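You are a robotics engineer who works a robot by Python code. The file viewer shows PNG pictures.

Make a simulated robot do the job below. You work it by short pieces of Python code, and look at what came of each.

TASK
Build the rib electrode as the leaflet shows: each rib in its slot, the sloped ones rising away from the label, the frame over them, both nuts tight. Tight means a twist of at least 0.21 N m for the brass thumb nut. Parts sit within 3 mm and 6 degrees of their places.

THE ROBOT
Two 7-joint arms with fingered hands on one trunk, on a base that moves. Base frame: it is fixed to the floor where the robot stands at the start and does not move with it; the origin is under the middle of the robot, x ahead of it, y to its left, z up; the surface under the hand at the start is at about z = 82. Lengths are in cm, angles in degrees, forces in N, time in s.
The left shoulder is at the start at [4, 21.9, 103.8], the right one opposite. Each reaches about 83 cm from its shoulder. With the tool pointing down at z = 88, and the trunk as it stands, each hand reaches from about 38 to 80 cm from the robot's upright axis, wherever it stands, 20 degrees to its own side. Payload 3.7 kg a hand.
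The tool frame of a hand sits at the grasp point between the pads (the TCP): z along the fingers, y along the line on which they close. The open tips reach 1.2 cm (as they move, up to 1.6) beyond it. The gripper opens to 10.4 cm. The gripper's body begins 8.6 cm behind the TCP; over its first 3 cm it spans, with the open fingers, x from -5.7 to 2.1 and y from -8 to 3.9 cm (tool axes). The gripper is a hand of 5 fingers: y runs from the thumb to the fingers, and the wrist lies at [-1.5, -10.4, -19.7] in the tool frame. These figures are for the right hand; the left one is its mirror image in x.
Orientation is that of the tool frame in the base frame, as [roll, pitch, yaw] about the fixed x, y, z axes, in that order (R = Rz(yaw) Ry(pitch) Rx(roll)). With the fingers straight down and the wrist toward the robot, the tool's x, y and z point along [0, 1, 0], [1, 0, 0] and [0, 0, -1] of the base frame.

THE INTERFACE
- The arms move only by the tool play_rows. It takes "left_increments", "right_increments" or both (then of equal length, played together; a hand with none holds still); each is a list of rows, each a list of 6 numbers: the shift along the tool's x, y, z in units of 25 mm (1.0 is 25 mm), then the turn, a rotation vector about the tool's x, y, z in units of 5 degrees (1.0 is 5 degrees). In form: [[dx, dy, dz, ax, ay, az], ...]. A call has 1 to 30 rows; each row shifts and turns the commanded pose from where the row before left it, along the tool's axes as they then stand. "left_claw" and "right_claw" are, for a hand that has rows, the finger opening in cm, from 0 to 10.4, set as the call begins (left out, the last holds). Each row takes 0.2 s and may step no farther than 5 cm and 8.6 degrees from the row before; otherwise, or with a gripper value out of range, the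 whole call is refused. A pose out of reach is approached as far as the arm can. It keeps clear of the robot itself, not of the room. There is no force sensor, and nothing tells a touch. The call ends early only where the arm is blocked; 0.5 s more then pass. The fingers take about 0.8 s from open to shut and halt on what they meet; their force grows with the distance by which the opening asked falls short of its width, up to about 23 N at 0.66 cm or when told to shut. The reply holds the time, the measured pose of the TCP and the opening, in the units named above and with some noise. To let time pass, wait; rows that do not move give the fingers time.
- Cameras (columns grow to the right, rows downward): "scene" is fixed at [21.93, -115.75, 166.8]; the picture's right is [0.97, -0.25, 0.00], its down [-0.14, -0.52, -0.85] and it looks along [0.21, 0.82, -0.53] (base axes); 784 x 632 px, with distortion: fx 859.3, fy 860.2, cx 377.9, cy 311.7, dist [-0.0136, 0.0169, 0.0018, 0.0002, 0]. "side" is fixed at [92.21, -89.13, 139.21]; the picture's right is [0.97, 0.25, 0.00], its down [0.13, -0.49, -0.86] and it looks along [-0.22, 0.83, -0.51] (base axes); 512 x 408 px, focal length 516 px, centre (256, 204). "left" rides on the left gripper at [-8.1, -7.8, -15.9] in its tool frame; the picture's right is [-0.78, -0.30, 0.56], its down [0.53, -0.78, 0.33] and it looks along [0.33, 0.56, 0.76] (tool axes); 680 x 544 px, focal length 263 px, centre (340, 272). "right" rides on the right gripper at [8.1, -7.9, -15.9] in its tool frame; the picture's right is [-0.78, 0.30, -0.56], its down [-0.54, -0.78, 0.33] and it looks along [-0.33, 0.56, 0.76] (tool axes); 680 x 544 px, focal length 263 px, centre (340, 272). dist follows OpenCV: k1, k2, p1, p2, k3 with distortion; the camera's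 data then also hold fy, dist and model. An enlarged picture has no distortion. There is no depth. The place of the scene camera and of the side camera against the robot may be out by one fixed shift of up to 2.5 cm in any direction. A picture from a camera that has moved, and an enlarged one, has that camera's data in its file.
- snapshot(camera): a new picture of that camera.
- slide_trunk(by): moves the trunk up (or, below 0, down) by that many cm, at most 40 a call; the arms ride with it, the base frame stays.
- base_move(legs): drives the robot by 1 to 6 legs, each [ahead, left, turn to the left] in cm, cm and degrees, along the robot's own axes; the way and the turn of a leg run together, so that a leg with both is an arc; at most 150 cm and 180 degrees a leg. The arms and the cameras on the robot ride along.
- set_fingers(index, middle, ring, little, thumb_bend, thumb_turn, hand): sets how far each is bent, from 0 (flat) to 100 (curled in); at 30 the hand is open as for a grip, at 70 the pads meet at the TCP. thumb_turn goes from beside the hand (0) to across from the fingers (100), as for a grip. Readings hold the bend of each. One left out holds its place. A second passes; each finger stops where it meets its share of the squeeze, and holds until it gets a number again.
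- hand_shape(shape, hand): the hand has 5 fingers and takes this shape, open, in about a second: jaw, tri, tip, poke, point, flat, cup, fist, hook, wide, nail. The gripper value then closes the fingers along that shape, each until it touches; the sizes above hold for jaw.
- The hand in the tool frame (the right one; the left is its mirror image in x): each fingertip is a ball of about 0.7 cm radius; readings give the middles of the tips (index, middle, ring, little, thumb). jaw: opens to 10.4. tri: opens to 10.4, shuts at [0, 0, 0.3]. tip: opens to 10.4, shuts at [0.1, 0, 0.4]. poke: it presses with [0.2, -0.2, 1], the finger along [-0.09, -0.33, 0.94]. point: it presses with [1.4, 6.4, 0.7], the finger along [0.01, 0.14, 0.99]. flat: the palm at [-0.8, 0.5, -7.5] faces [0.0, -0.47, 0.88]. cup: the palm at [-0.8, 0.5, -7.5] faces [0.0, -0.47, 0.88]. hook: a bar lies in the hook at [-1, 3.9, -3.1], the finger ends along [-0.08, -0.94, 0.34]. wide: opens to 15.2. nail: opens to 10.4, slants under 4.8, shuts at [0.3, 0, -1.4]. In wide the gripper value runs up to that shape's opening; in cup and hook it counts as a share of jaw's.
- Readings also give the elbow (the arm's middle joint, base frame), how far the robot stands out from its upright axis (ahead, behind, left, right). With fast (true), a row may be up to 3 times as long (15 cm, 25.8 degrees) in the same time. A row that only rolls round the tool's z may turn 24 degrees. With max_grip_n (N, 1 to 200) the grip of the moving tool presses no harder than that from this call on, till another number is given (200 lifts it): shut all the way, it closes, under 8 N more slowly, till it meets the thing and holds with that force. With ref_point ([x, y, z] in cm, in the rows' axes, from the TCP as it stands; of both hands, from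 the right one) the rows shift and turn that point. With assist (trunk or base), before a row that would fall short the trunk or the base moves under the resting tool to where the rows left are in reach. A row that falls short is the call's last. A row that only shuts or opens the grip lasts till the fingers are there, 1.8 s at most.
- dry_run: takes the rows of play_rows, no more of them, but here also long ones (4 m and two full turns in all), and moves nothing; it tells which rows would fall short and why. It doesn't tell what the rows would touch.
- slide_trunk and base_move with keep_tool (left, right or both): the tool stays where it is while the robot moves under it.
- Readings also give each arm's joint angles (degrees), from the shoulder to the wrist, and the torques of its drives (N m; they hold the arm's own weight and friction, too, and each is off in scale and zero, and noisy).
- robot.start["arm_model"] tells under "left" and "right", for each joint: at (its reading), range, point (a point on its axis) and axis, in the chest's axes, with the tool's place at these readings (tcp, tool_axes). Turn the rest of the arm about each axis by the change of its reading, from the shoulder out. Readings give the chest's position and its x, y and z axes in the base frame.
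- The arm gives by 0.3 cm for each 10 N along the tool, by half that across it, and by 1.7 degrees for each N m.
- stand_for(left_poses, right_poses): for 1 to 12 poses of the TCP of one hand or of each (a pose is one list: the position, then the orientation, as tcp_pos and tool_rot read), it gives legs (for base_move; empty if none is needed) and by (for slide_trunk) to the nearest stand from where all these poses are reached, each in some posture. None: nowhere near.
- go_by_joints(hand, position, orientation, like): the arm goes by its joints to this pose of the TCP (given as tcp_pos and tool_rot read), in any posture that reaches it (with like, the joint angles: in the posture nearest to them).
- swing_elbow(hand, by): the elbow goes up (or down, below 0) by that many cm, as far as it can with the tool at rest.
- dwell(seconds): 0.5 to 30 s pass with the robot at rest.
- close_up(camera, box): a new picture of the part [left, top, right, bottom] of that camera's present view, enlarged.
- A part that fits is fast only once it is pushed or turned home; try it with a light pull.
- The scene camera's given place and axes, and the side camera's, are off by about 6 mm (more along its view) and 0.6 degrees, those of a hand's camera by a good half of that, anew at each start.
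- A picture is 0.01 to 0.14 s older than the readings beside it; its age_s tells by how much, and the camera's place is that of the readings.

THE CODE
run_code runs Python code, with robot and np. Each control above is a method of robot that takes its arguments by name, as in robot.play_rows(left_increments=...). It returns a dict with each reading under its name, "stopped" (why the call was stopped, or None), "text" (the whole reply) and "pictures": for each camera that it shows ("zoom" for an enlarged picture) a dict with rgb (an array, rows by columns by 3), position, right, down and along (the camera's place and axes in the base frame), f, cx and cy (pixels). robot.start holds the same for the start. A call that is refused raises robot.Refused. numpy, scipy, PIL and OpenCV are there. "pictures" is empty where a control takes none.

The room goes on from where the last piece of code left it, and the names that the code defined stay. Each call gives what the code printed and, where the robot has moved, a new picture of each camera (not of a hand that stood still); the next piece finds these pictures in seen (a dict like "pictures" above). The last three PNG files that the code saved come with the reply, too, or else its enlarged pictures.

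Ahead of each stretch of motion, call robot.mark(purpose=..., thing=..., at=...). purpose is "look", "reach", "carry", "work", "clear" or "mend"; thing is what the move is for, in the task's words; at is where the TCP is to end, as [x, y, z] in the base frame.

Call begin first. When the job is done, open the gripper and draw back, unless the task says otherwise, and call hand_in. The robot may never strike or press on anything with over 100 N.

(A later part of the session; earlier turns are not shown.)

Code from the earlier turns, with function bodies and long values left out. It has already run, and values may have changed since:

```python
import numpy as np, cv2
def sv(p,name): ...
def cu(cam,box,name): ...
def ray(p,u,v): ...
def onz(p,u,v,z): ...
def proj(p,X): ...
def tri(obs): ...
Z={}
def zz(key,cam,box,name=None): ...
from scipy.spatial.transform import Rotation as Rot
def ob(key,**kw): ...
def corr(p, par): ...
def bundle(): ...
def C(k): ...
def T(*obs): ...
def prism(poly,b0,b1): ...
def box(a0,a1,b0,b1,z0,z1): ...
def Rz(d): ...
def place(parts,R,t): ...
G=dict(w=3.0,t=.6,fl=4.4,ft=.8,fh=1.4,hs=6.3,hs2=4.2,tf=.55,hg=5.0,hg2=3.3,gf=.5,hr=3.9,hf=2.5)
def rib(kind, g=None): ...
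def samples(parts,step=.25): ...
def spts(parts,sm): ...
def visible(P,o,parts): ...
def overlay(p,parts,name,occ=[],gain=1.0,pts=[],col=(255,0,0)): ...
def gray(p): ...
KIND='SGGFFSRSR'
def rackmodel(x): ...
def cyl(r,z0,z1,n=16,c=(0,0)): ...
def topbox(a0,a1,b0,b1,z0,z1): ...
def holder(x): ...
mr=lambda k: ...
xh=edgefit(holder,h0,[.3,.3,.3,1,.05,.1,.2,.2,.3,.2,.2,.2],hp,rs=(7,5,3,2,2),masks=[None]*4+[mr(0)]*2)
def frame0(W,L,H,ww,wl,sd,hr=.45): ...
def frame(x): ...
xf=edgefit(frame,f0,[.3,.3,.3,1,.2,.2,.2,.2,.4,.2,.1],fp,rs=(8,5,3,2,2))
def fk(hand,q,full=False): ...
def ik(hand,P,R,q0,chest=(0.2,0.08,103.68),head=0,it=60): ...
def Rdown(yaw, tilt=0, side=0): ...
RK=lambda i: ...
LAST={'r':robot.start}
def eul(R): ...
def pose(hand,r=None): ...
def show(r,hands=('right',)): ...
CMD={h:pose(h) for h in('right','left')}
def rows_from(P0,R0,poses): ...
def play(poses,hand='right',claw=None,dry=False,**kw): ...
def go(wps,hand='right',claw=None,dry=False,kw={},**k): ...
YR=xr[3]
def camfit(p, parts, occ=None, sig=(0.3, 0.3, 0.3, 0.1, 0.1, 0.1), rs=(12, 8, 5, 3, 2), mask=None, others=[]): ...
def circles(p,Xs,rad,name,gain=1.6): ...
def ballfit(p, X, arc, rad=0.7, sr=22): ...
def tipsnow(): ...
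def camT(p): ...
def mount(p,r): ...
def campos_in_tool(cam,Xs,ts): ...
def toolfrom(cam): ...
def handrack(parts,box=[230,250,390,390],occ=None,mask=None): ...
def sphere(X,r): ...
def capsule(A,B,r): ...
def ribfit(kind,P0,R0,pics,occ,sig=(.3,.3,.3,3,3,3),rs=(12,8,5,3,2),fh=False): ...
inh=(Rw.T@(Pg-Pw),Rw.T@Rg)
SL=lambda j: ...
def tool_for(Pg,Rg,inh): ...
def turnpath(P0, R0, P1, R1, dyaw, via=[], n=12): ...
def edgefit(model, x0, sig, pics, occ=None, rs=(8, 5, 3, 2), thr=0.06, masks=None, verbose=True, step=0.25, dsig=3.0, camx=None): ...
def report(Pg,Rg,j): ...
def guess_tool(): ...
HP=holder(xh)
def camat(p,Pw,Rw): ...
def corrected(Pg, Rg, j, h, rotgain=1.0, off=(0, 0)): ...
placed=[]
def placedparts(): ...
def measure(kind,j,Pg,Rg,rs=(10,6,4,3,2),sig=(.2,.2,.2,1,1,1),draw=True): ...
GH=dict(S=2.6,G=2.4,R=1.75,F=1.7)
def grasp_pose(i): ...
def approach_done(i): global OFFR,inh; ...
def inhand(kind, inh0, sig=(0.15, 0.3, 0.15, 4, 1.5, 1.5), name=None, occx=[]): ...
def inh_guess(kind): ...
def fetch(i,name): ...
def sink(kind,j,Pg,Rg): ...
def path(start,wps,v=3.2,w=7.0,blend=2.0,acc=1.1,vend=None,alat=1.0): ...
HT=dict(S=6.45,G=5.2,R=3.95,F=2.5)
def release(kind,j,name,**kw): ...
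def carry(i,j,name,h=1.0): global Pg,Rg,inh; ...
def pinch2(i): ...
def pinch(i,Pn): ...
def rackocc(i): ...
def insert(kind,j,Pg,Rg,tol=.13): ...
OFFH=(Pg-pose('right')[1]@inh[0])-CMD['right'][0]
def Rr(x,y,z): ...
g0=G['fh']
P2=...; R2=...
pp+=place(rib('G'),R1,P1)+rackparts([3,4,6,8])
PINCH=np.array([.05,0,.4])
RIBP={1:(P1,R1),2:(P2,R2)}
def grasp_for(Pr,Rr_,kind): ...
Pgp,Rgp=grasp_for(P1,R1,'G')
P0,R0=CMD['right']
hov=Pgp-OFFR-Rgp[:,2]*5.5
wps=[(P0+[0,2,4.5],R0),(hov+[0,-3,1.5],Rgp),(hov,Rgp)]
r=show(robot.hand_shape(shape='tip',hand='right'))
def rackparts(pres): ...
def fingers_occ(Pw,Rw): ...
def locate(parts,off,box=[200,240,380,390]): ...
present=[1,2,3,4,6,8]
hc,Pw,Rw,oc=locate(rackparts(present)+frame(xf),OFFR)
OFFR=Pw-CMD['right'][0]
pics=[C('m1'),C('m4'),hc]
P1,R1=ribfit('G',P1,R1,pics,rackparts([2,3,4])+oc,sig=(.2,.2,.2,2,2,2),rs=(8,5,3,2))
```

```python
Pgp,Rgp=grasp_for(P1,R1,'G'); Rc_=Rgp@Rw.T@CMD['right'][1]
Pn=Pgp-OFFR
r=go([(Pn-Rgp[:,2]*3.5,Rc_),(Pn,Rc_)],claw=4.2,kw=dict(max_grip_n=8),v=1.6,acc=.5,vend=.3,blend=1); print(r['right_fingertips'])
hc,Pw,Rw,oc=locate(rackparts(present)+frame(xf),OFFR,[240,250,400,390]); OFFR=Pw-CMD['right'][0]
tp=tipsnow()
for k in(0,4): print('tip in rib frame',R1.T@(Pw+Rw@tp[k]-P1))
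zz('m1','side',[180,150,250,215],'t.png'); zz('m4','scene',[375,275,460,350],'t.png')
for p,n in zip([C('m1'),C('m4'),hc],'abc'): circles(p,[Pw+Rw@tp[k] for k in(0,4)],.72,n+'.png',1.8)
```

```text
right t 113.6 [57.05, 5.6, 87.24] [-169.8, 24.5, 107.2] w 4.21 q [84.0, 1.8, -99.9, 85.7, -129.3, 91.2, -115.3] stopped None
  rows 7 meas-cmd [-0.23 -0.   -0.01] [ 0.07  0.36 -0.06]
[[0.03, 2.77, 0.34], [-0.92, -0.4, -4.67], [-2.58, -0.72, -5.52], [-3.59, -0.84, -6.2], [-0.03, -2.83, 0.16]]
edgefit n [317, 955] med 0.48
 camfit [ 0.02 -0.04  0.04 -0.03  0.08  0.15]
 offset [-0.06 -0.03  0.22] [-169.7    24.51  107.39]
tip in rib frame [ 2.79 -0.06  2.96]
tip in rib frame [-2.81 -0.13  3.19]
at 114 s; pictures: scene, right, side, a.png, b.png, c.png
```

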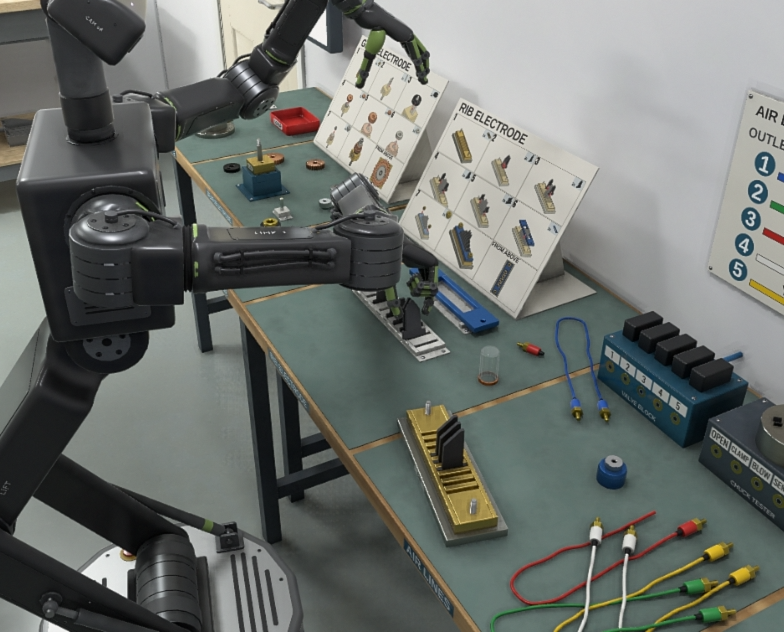

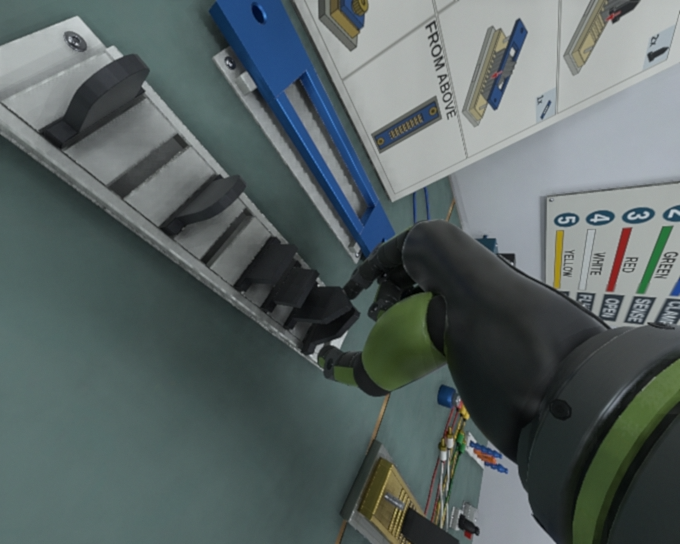

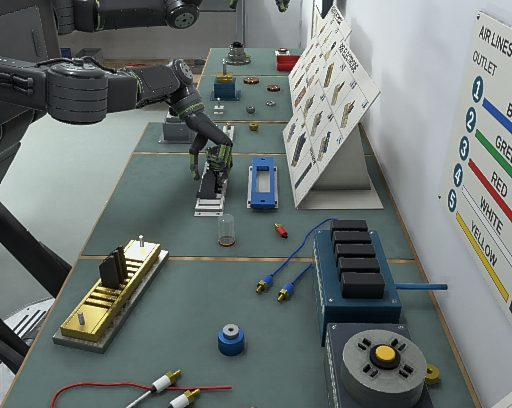

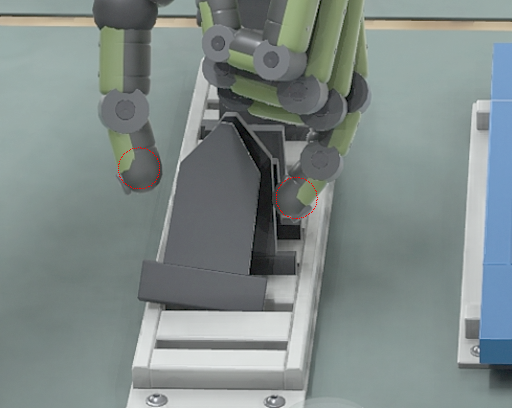

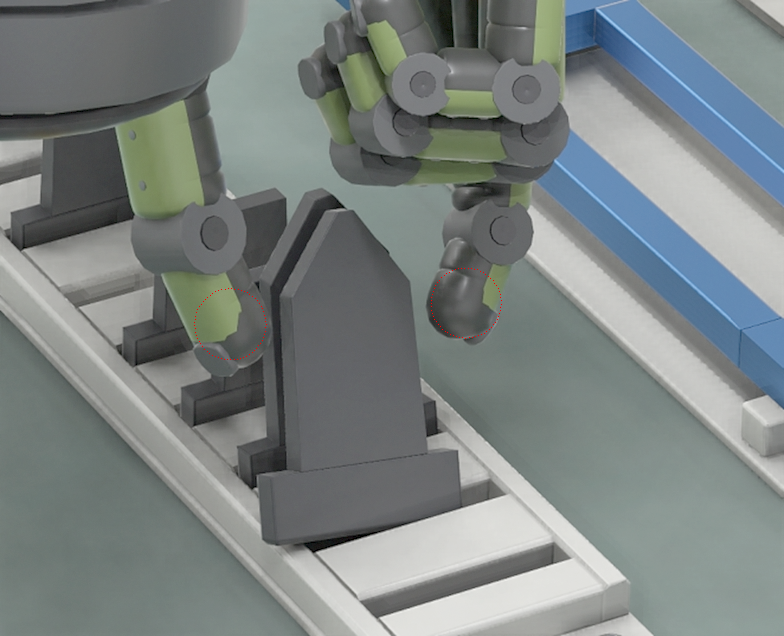

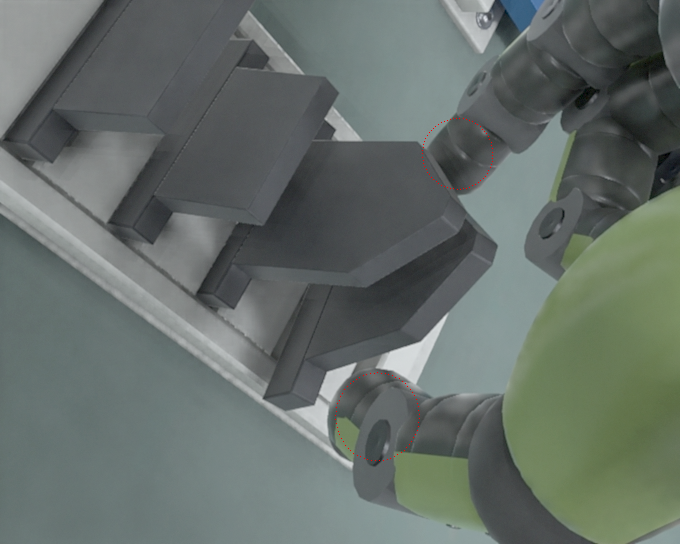

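```python
P0,R0=CMD['right']; Pn=P0+R1@[0,.07,-.35]
go([(Pn,R0)])
r=play([CMD['right']],claw=0,max_grip_n=8); print(r['right_fingertips'])
ih=(Rw.T@(P1-(Pw+Pn-P0)),Rw.T@R1)
def rackocc(i): return [((V-CMD['right'][0]-OFFR)@CMD['right'][1],E) for V,E in rackparts([n for n in present if n!=i])]
ih=inhand('G',ih,name='a.png',occx=rackocc(1))
if 2.4<r['right_grip_width']<3.0:
    P0,R0=CMD['right']
    r=go([(P0+[0,0,1.2]-Rz(YR)@[0,.3,0],R0)],v=.5,acc=.25); print(r['right_fingertips'])
    ih=inhand('G',ih,name='b.png',occx=rackocc(1))
zz('m4','scene',[375,275,460,350],'c.png');
```

```text
right t 114.3 [57.03, 5.53, 87.03] [-169.8, 24.5, 107.2] w 4.34 q [83.7, 1.9, -100.2, 85.7, -129.6, 90.9, -115.2] stopped None
  rows 1 meas-cmd [-0.21  0.02  0.12] [ 0.07  0.36 -0.06]
right t 116.0 [57.04, 5.56, 87.05] [-169.8, 24.5, 107.3] w 2.4 q [83.7, 1.8, -100.2, 85.7, -129.6, 90.9, -115.2] stopped None
  rows 1 meas-cmd [-0.2   0.05  0.14] [0.07 0.36 0.04]
[[0.05, 1.85, 0.37], [-0.78, -0.4, -5.25], [-2.41, -0.67, -5.81], [-3.55, -0.79, -6.53], [-0.09, -2.11, 0.3]]
edgefit n [118] med 0.42
 in hand [-0.05 -0.09  3.03] [-0.64 -0.3  -0.03]
at 116 s; pictures: scene, right, side, t.png, a.png, c.png
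```

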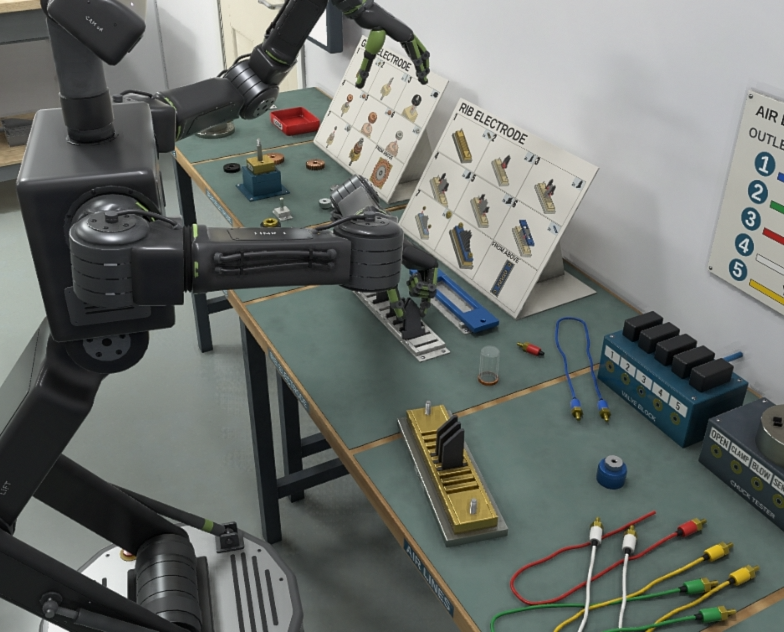

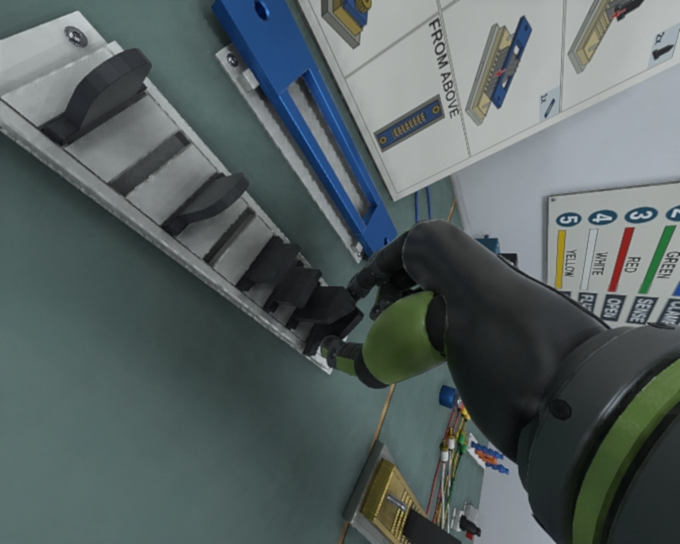

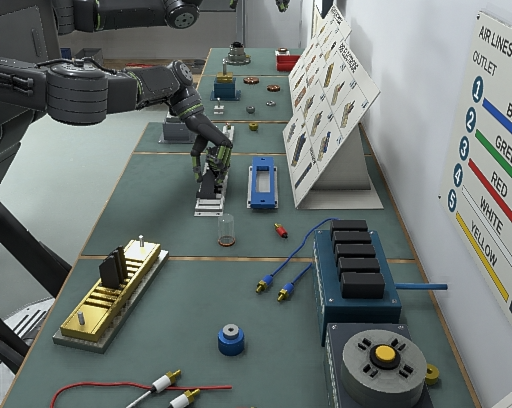

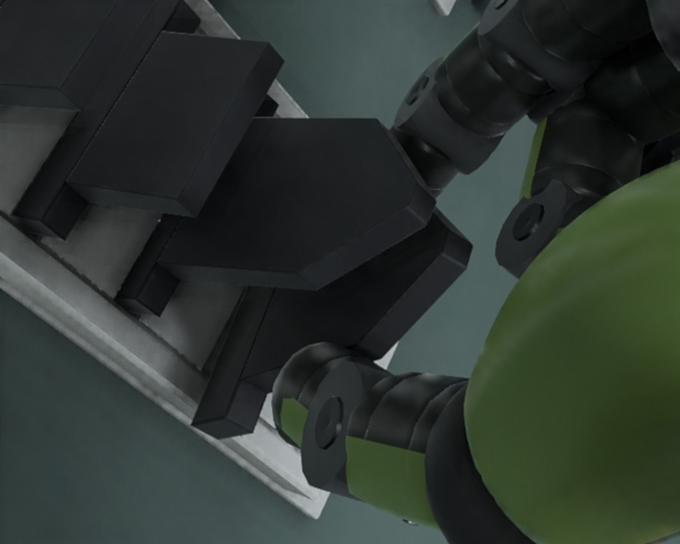

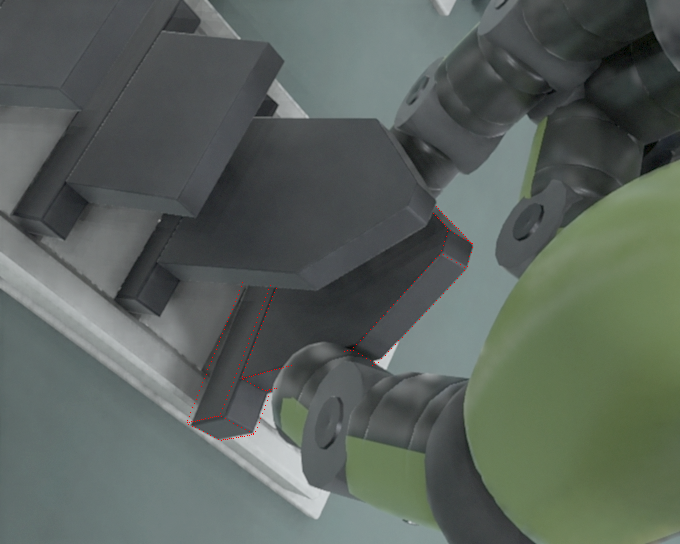

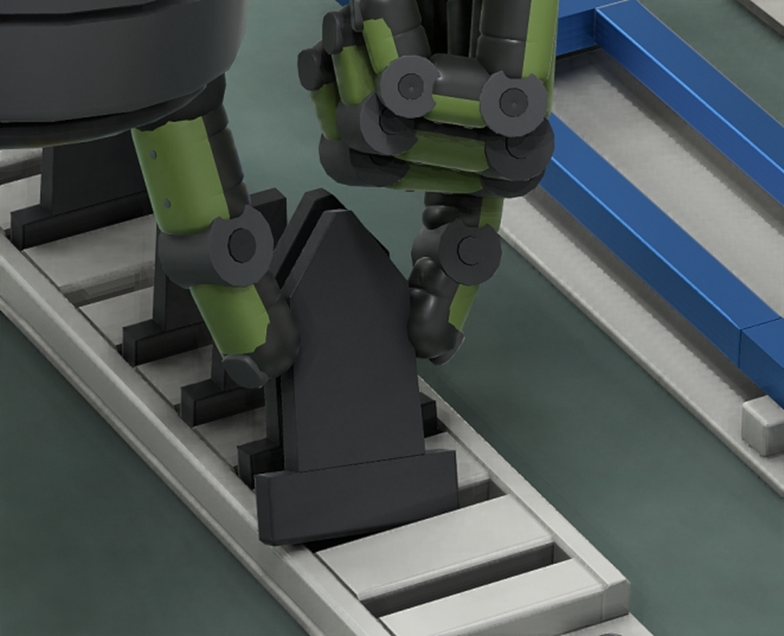

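```python
robot.mark(purpose='carry',thing='first gabled rib',at=[52.6,-32.6,88.3])
P0,R0=CMD['right']
r=go([(P0+[0,0,2.2]-Rz(YR)@[0,.1,0],R0)],v=.8,acc=.25,vend=.6); print(r['right_fingertips'])
ih=inhand('G',ih,name='a.png',occx=rackocc(1),sig=(.15,.2,.15,2,3,2))
zz('m4','scene',[375,265,460,350],'c.png');
```

```text
right t 117.4 [57.07, 5.36, 89.23] [-169.8, 24.5, 107.3] w 2.32 q [86.0, 2.4, -98.7, 86.9, -127.6, 92.5, -116.0] stopped None
  rows 5 meas-cmd [-0.2  -0.05  0.12] [0.07 0.36 0.04]
[[0.05, 1.85, 0.37], [-0.81, -0.21, -5.87], [-2.51, -0.53, -6.44], [-3.73, -0.51, -7.1], [0.03, -2.04, 0.29]]
edgefit n [173] med 0.43
 in hand [-0.13 -0.04  3.07] [-0.54 -1.14  0.6 ]
at 117 s; pictures: scene, right, side, t.png, a.png, c.png
```

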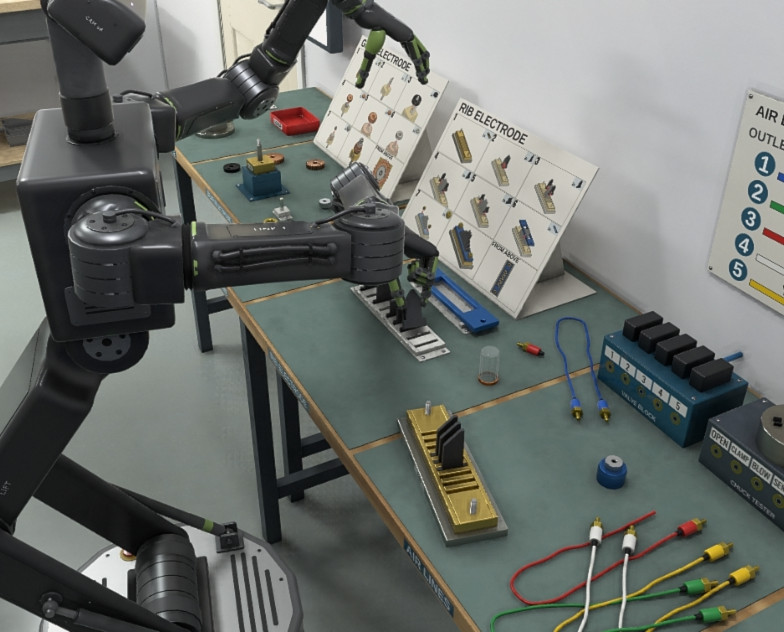

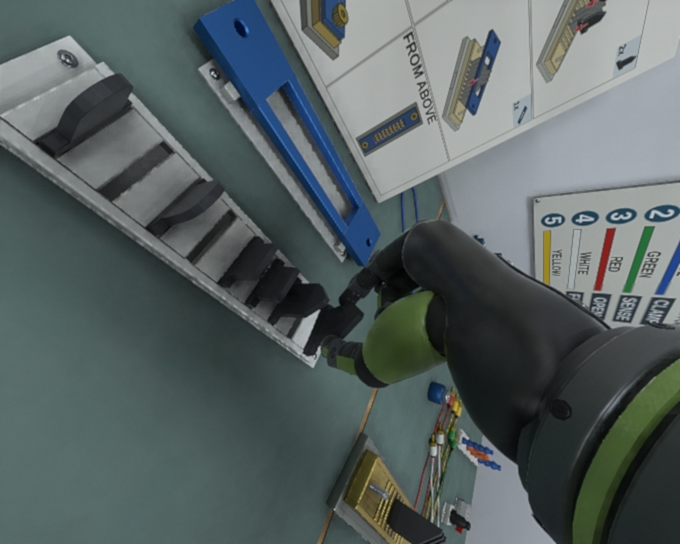

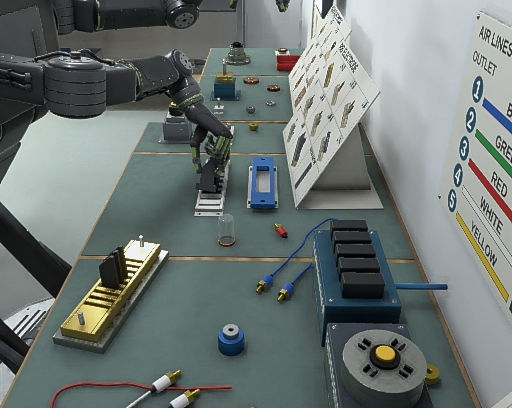

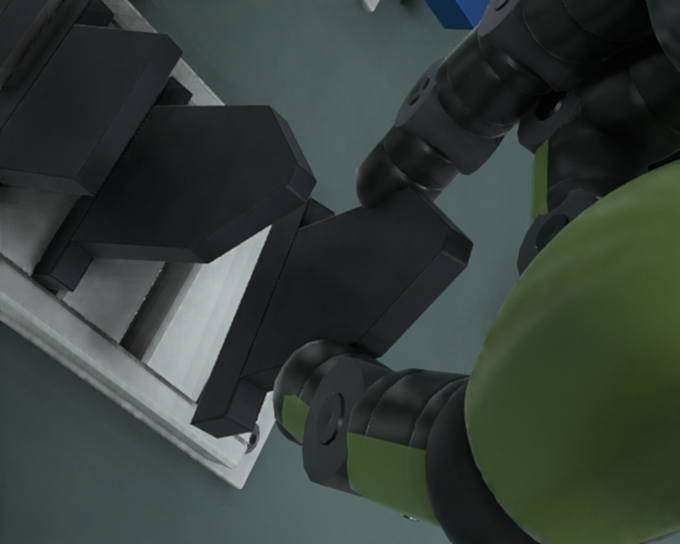

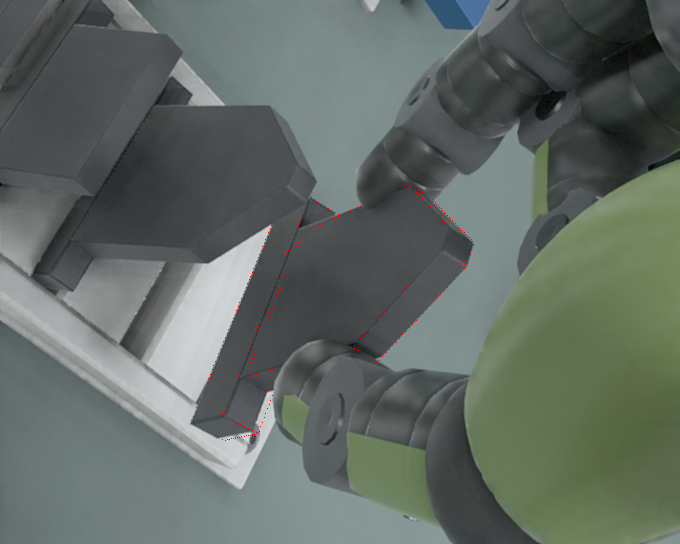

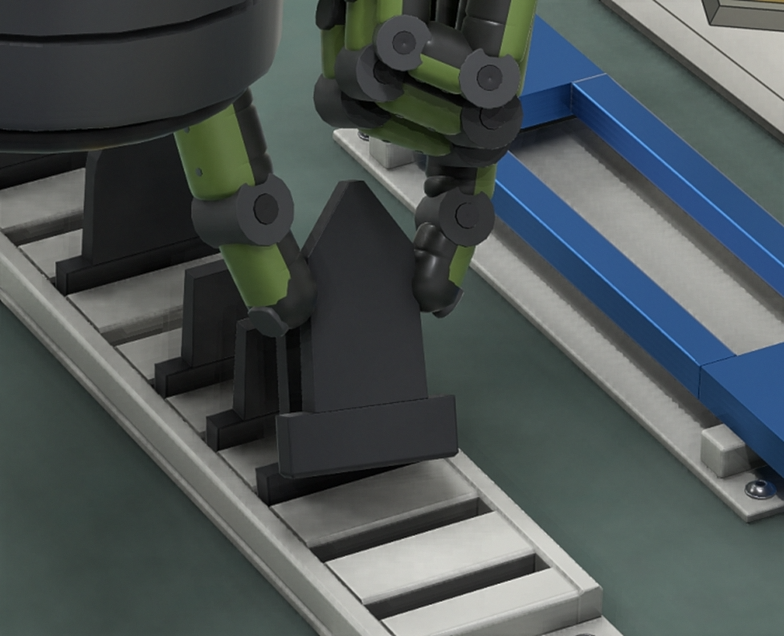

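```python
def hover_check(kind,j,r):
    global inh
    assert 2.15<r['right_grip_width']<3.0, 'rib lost'
    inh=inhand(kind,inh,occx=[(((V-CMD['right'][0]-OFFH)@CMD['right'][1]),E) for V,E in placedparts()],sig=(.1,.15,.1,1.5,2,1.5))
    R=pose('right')[1]; Pv=CMD['right'][0]+OFFH
    return measure(kind,j,Pv+R@inh[0],R@inh[1],rs=(18,13,9,6,4,3,2),sig=(.3,.3,.3,1.2,1.2,1.2))
inh=ih; present.remove(1); j=-2; OFFH=np.array([-.23,.03,.25])
Pt,Rt=tool_for(SL(j)+[0,0,G['fh']+1.0],Rz(xh[3]),inh); Pt=Pt-OFFH; Rt=Rz(.3)@Rt
P0,R0=CMD['right']
r=go([(P0+[.3,-3,2],R0),(Pt+[0,1.51*(2.5-j),7.2],Rt),(Pt+[0,-.6,7.2],Rt),(Pt+[0,-.1,1.5],Rt),(Pt,Rt)],blend=1.8,vend=.45); print(r['right_fingertips'])
Pg,Rg,f,e=hover_check('G',j,r)
assert np.abs(f[:2]).max()<.6 and np.abs(e).max()<6
OFFH=(Pg-pose('right')[1]@inh[0])-CMD['right'][0]; print(OFFH)
ok,Pg,Rg=insert('G',j,Pg,Rg); print(ok)
```

```text
right t 122.5 [52.73, -32.55, 90.64] [-179.4, -1.0, 90.6] w 2.35 q [78.4, 82.6, -89.9, 118.7, -122.2, 52.3, -132.9] stopped None
  rows 21 meas-cmd [-0.15  0.01  0.24] [-0.15  0.06 -0.  ]
[[0.05, 1.85, 0.37], [-0.71, -0.39, -5.9], [-2.49, -0.43, -6.6], [-3.73, -0.51, -7.1], [-0.16, -2.03, 0.25]]
edgefit n [128] med 0.62
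 in hand [-0.19 -0.06  3.07] [-0.1  -1.62 -0.3 ]
edgefit n [136, 140] med 0.48
  foot bottom rel slot [0.043, -0.194, 1.101] rot [-1.82  0.39  0.96]
edgefit n [552, 965] med 0.49
 camfit [ 0.08  0.02 -0.03 -0.13  0.18 -0.27]
edgefit n [137, 141, 117] med 0.62
  foot bottom rel slot [0.035, -0.208, 1.107] rot [-1.9   0.56  1.52]
[-0.16 -0.07  0.36]
right t 123.7 [52.69, -32.57, 89.75] [-179.7, -2.8, 89.3] w 2.35 q [77.0, 83.1, -90.4, 118.4, -123.2, 49.8, -130.8] stopped None
  rows 4 meas-cmd [-0.12 -0.07  0.18] [-0.24  0.34  0.21]
edgefit n [146, 130] med 0.55
  foot bottom rel slot [-0.026, -0.042, 0.26] rot [-0.32  0.31  0.05]
edgefit n [575, 931] med 0.57
 camfit [ 0.01  0.05 -0.04 -0.26  0.08 -0.1 ]
edgefit n [145, 127, 99] med 0.6
  foot bottom rel slot [-0.037, -0.07, 0.279] rot [-0.78  0.4   0.3 ]
right t 125.1 [52.68, -32.52, 88.38] [179.7, -3.5, 89.1] w 2.26 q [74.9, 82.8, -91.3, 117.8, -126.1, 46.9, -128.4] stopped None
  rows 6 meas-cmd [-0.17 -0.06  0.31] [-0.02 -0.03  0.16]
edgefit n [133, 80] med 0.6
  foot bottom rel slot [0.033, -0.012, -1.308] rot [-0.18 -0.36 -0.42]
edgefit n [528, 864] med 0.55
 camfit [-0.04  0.11  0.02 -0.24 -0.13 -0.04]
edgefit n [134, 78, 108] med 0.57
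  foot bottom rel slot [0.03, -0.012, -1.279] rot [ 0.39 -0.59 -1.09]
[[0.05, 1.85, 0.37], [-0.71, -0.39, -5.9], [-2.49, -0.43, -6.6], [-3.73, -0.51, -7.1], [0.03, -2.02, 0.26]]
True
at 125 s; pictures: scene, right, side, a.png, b.png, c.png
```

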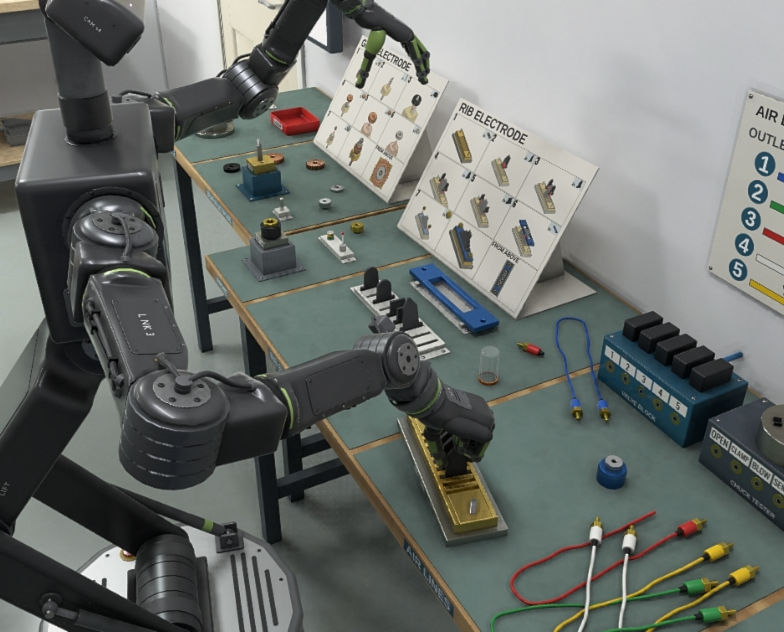

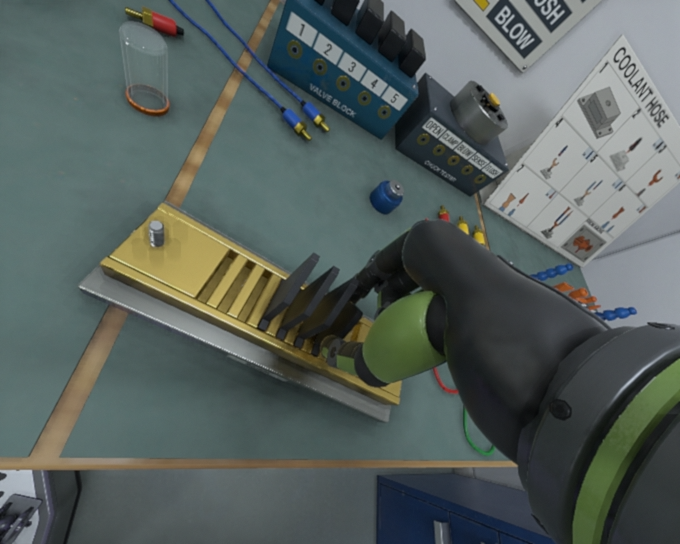

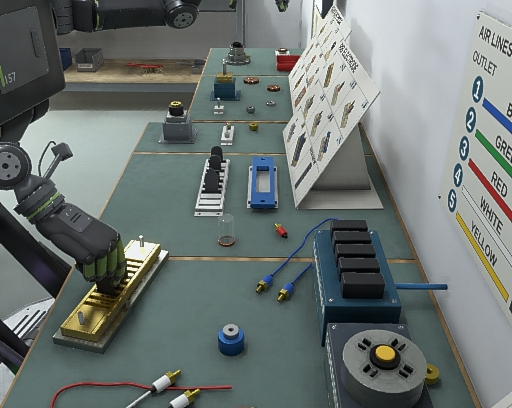

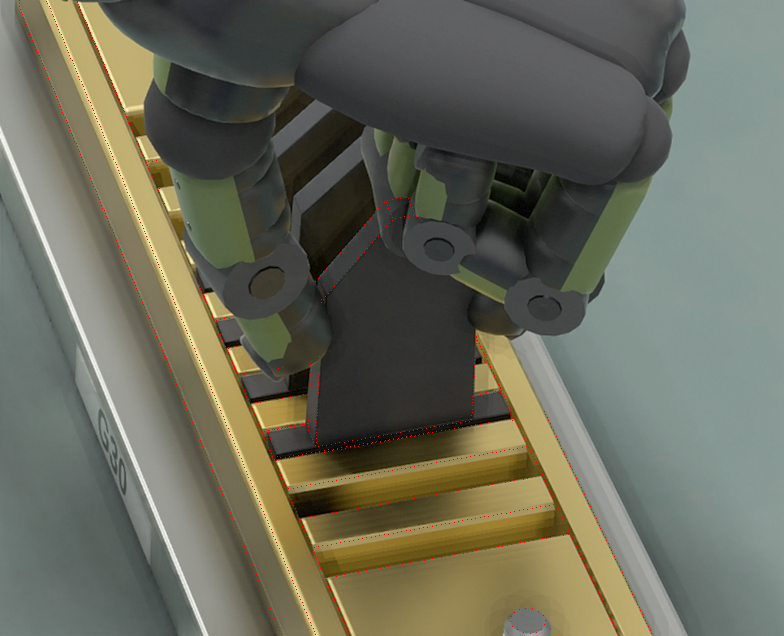

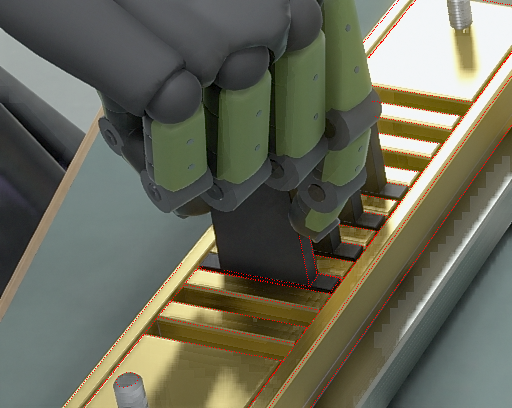

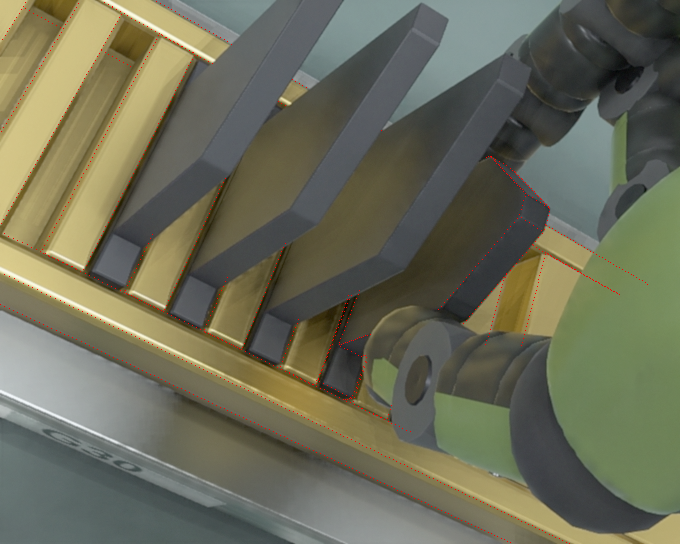

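```python
PINCH=np.array([0,-.05,.35]); GH.update(G=2.7,R=1.75,F=1.7)
def release(kind,j,name):
    robot.mark(purpose='clear',thing=name,at=list(map(float,CMD['right'][0]+[0,0,6])))
    r=play([CMD['right']],claw=4.3); placed.append((kind,j)); assert r['right_grip_width']>3.9
def ribpose(i): return RIBP.get(i,(RK(i),Rz(YR)))
def refit(i,hc,oc):
    Pr,Rr_=ribpose(i); X=Pr+[0,0,2]; pics=[hc]
    c=proj(C('Sside'),X); zz('m1','side',[int(c[0]-30),int(c[1]-28),int(c[0]+30),int(c[1]+28)],'t.png'); pics.append(C('m1'))
    g0=G['fh']; G['fh']=.55
    RIBP[i]=ribfit(KIND[i],Pr,Rr_,pics,oc+rackparts([n for n in present if n!=i]),sig=(.06,.08,.03,2,.3,.7),rs=(8,5,3,2)); G['fh']=g0
    print(' rib',i,Rz(YR).T@(RIBP[i][0]-RK(i)),np.degrees(Rot.from_matrix(Rz(YR).T@RIBP[i][1]).as_rotvec()))
    overlay(hc,rackparts(present),'a.png',occ=oc,gain=1.7)
def fetch(i,name,turned=False):
    global OFFR,Pw,Rw
    Pgp,Rgp=grasp_for(*ribpose(i),KIND[i]); Rg0=Rz(.1)@Rgp
    robot.mark(purpose='reach',thing=name,at=list(map(float,Pgp)))
    P0,R0=CMD['right']; j=placed[-1][1]
    up=P0.copy(); up[2]=94.3 if (j<0 or turned) else P0[2]+4
    top=Pgp-OFFR-Rgp[:,2]*4.6
    if turned: wps=[(up,R0)]+turnpath(up,R0,top,Rg0,194,via=[(.3,[0,0,1.2]),(.8,[0,0,1.5])])
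    else: wps=[(up,R0),(np.r_[SL(2)[:2],94.3],R0),(top,Rg0)]
    r=go(wps+[(Pgp-OFFR-Rgp[:,2]*1.2,Rg0)],blend=1.8,vend=.6,w=7.8); print(r['right_fingertips'])
    hc,Pw,Rw,oc=locate(rackparts(present)+frame(xf),OFFR,[240,250,400,390]); OFFR=Pw-CMD['right'][0]
    refit(i,hc,oc)
def pinch(i):
    global OFFR,inh,Pw,Rw
    k=KIND[i]; Pr,Rr_=RIBP[i]; Pn=Pr+Rr_@[0,0,GH[k]]-Rw@PINCH-OFFR
    d=Rw.T@(Pn-CMD['right'][0]); print('step',d); assert np.abs(d[:2]).max()<.45
    go([(Pn,CMD['right'][1])],acc=.5)
    hc,Pw,Rw,oc=locate(rackparts(present)+frame(xf),OFFR,[240,250,400,390]); OFFR=Pw-CMD['right'][0]
    d=Rr_.T@(Pw+Rw@PINCH-Pr); print('pinch in rib frame',d); assert abs(d[1])<.11 and abs(d[0])<.25
    r=play([CMD['right']],claw=0,max_grip_n=8); print(r['right_fingertips']); assert 2.2<r['right_grip_width']<2.9
    inh=inhand(k,(Rw.T@(Pr-Pw),Rw.T@Rr_),name='b.png',occx=rackocc(i),sig=(.1,.15,.1,2,1.5,1.))
release('G',-2,'first gabled rib')
fetch(2,'second gabled rib')
pinch(2)
```

```text
right t 126.6 [52.69, -32.55, 88.33] [179.7, -3.5, 89.0] w 4.12 q [74.9, 82.8, -91.3, 117.8, -126.2, 46.8, -128.4] stopped None
  rows 1 meas-cmd [-0.16 -0.09  0.26] [-0.02 -0.03  0.06]
right t 132.1 [57.04, 7.17, 87.91] [179.8, 10.0, 103.6] w 4.12 q [80.8, 9.9, -96.9, 96.9, -138.9, 82.7, -103.8] stopped None
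  rows 22 meas-cmd [-0.16 -0.11  0.08] [ 0.1   0.26 -0.33]
[[0.0, 2.9, 0.34], [-0.9, -0.42, -4.71], [-2.59, -0.75, -5.5], [-3.58, -0.83, -6.16], [-0.08, -2.97, 0.31]]
edgefit n [335, 1018] med 0.5
 camfit [ 0.    0.01  0.04 -0.07  0.04  0.07]
 offset [-0.06 -0.03  0.26] [179.86  10.06 103.68]
edgefit n [220, 213] med 0.56
 rib 2 [0.01 0.12 0.04] [-10.64  -0.18  -0.32]
step [-0.01  0.    1.24]
right t 133.1 [57.17, 7.05, 86.62] [179.8, 10.1, 103.6] w 4.12 q [79.7, 10.1, -97.9, 96.4, -140.2, 81.6, -103.4] stopped None
  rows 3 meas-cmd [-0.09 -0.01  0.01] [ 0.    0.24 -0.33]
edgefit n [329, 1026] med 0.5
 camfit [-0.03  0.01  0.02 -0.03  0.04  0.06]
 offset [-0.09 -0.01  0.27] [179.84  10.12 103.67]
pinch in rib frame [-0.03  0.02  2.72]
right t 134.6 [57.18, 7.04, 86.61] [179.8, 10.1, 103.6] w 2.23 q [79.7, 10.1, -97.9, 96.4, -140.2, 81.6, -103.3] stopped None
  rows 1 meas-cmd [-0.08 -0.02  0.  ] [ 0.    0.24 -0.33]
[[0.12, 1.73, 0.36], [-0.95, -0.29, -5.18], [-2.55, -0.74, -6.04], [-3.63, -0.7, -6.67], [-0.02, -2.14, 0.33]]
edgefit n [174] med 0.44
 in hand [-0.01 -0.11  3.1 ] [-0.31 -0.34  0.59]
at 135 s; pictures: scene, right, side, a.png, t.png, b.png
```

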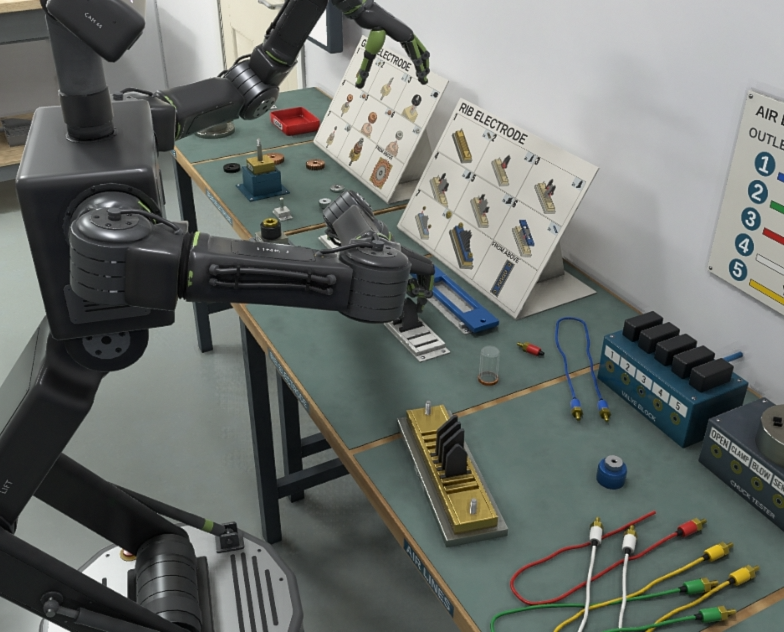

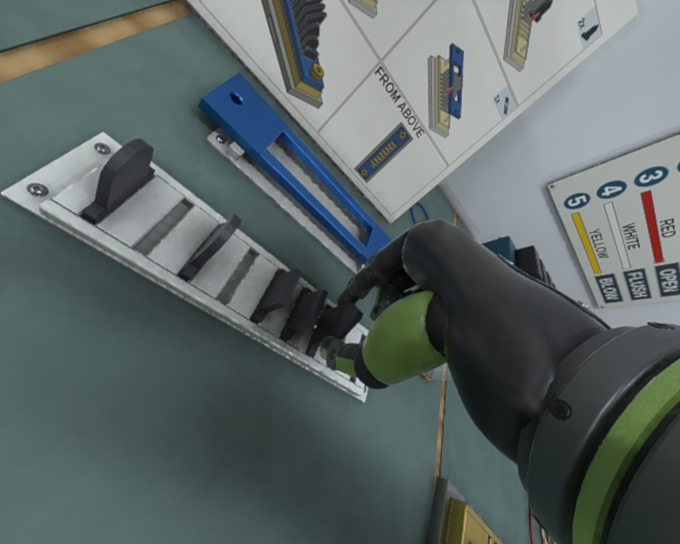

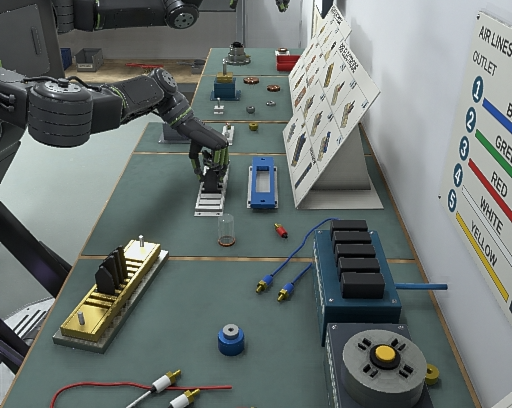

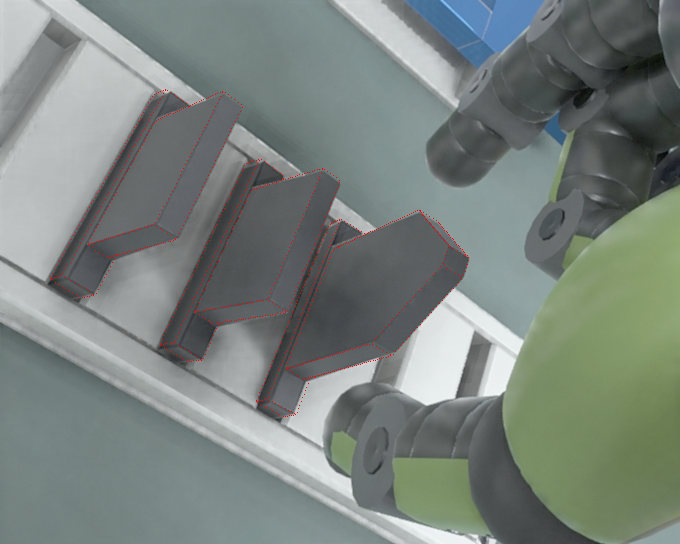

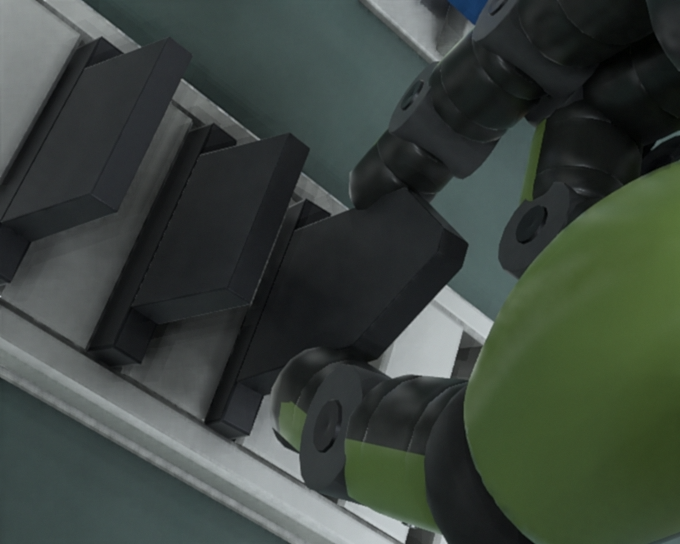

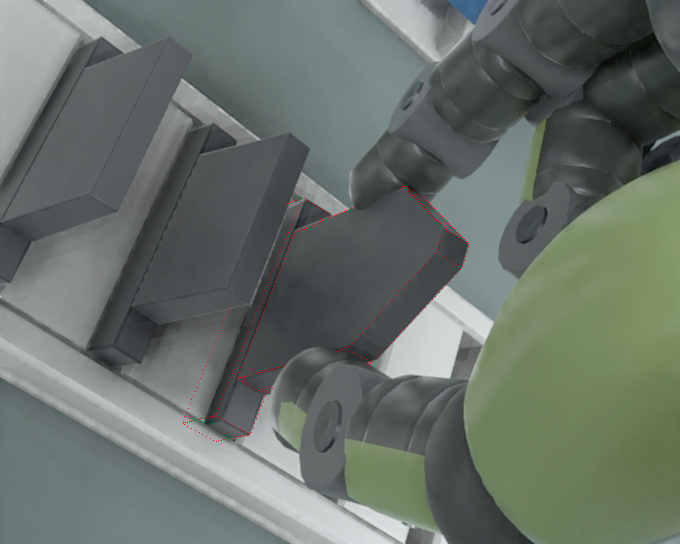

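```python
OFF={0:OFFH.copy(),1:np.array([-.2,-.35,.2])}
def carry(i,j,name):
    global inh,OFFH
    kind=KIND[i]; present.remove(i); tn=int(j>0); OFFH=OFF[tn]
    Pt,Rt=tool_for(SL(j)+[0,0,G['fh']+1.0],Rz(xh[3]+180*tn),inh); Pt=Pt-OFFH; Rt=Rz(.2)@Rt
    robot.mark(purpose='carry',thing=name,at=list(map(float,Pt-[0,0,2.3])))
    lift=max([2.5]+[HT[KIND[n]]+1.3+1.2 for n in present if n<i])
    P0,R0=CMD['right']; ps=path(CMD['right'],[(P0-R0[:,2]*.9,R0)],v=.5,acc=.3,vend=5)
    up=ps[-1][0]+[0,0,lift-.9]; wps=[(up,R0)]
    if tn:
        end=Pt+[0,1.0,2.5]
        wps+=turnpath(up,R0,end,Rt,-194,via=[(.25,[0,0,max(.5,end[2]+.5-(.75*up[2]+.25*end[2]))]),(.75,[0,0,max(.5,end[2]+.5-(.25*up[2]+.75*end[2]))])])+[(Pt,Rt)]
    else: wps+=[(Pt+[0,1.51*(2.5-j),7.2],Rt),(Pt+[0,-.6,7.2],Rt),(Pt+[0,-.1,1.5],Rt),(Pt,Rt)]
    ps+=path(ps[-1],wps,blend=1.8,vend=.45,w=7.8)
    r=play(ps); print(r['right_fingertips'])
    Pg,Rg,f,e=hover_check(kind,j,r)
    OFF[tn]=OFFH=(Pg-pose('right')[1]@inh[0])-CMD['right'][0]; print(OFFH)
    return Pg,Rg
def report(Pg,Rg,j):
    Rh=Rz(xh[3]); f=Rh.T@(Pg+Rg@[0,0,-G['fh']]-SL(j)); M=Rh.T@Rg
    if M[0,0]<0: M=M@Rz(180)
    e=np.degrees(Rot.from_matrix(M).as_rotvec())
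    print('  foot bottom rel slot',np.round(f,3).tolist(),'rot',e); return f,e
def measure(kind,j,Pg,Rg,rs=(10,6,4,3,2),sig=(.2,.2,.2,1,1,1),draw=True):
    c=proj(C('Sscene'),SL(j)+[0,0,2.]); zz('hs','scene',[int(c[0]-48),int(c[1]-42),int(c[0]+48),int(c[1]+42)],'t.png')
    c=proj(C('Sside'),SL(j)+[0,0,2.]); zz('hd','side',[int(c[0]-42),int(c[1]-38),int(c[0]+42),int(c[1]+38)],'t.png')
    zz('hA','right',[240,265,390,390],'t.png'); zz('hB','right',[100,200,430,440],'t.png')
    R=pose('right')[1]; Pv=Pg-R@inh[0]; oc=fingers_occ(Pv,R); PP=placedparts()
    Rg=R@inh[1]                       # turn from the hand's own reading
    cams=[camat(Z[k],CMD['right'][0]+OFFH,R) for k in('hA','hB')]
    fix,_=camfit(cams[0],HP+PP,others=cams[1:],occ=oc+place(rib(kind),Rg,Pg),sig=(.3,.3,.3,.25,.25,.25),rs=(14,10,6,4,3,2))
    hc=fix(cams[0]); Pw,Rw=toolfrom(hc); Pg,Rg=Pw+Rw@inh[0],Rw@inh[1]; print(' by hand camera:',end=''); report(Pg,Rg,j); oc=fingers_occ(Pw,Rw)
    Pg,Rg=ribfit(kind,Pg,Rg,[C('hs'),C('hd'),hc],oc+PP+HP,sig=sig,rs=(8,6,4,3,2)); f,e=report(Pg,Rg,j); print('  sd',edgefit.sd)
    if draw:
        for p,n in zip([C('hs'),C('hd'),hc],'abc'): overlay(p,place(rib(kind),Rg,Pg)+HP,n+'.png',occ=oc+PP,gain=1.5)
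    measure.inh=(Rw.T@(Pg-Pw),Rw.T@Rg)
    return Pg,Rg,f,e
Pg,Rg=carry(2,2,'second gabled rib')
```

```text
right t 143.2 [52.41, -26.28, 90.5] [180.0, -0.3, -89.5] w 2.34 q [101.1, 37.0, -123.3, 73.2, -55.2, 100.5, 27.9] stopped None
  rows 35 meas-cmd [-0.28 -0.06  0.03] [0.04 0.31 0.  ]
[[0.07, 1.68, 0.38], [-0.93, -0.2, -5.73], [-2.49, -0.48, -6.57], [-3.77, -0.63, -7.13], [-0.02, -2.14, 0.33]]
edgefit n [138] med 0.4
 in hand [-0.08 -0.11  3.08] [-0.38 -0.89 -0.74]
edgefit n [555, 1046] med 0.61
 camfit [ 0.08  0.08 -0.06  0.25  0.14  0.06]
 by hand camera:  foot bottom rel slot [-0.009, 0.246, 1.01] rot [0.84 0.53 1.6 ]
edgefit n [130, 148, 145] med 0.55
  foot bottom rel slot [0.016, 0.192, 1.114] rot [0.93 0.8  2.24]
  sd [0.01 0.01 0.01 0.16 0.15 0.33]
[-0.15 -0.25  0.3 ]
at 143 s; pictures: scene, right, side, a.png, b.png, c.png
```

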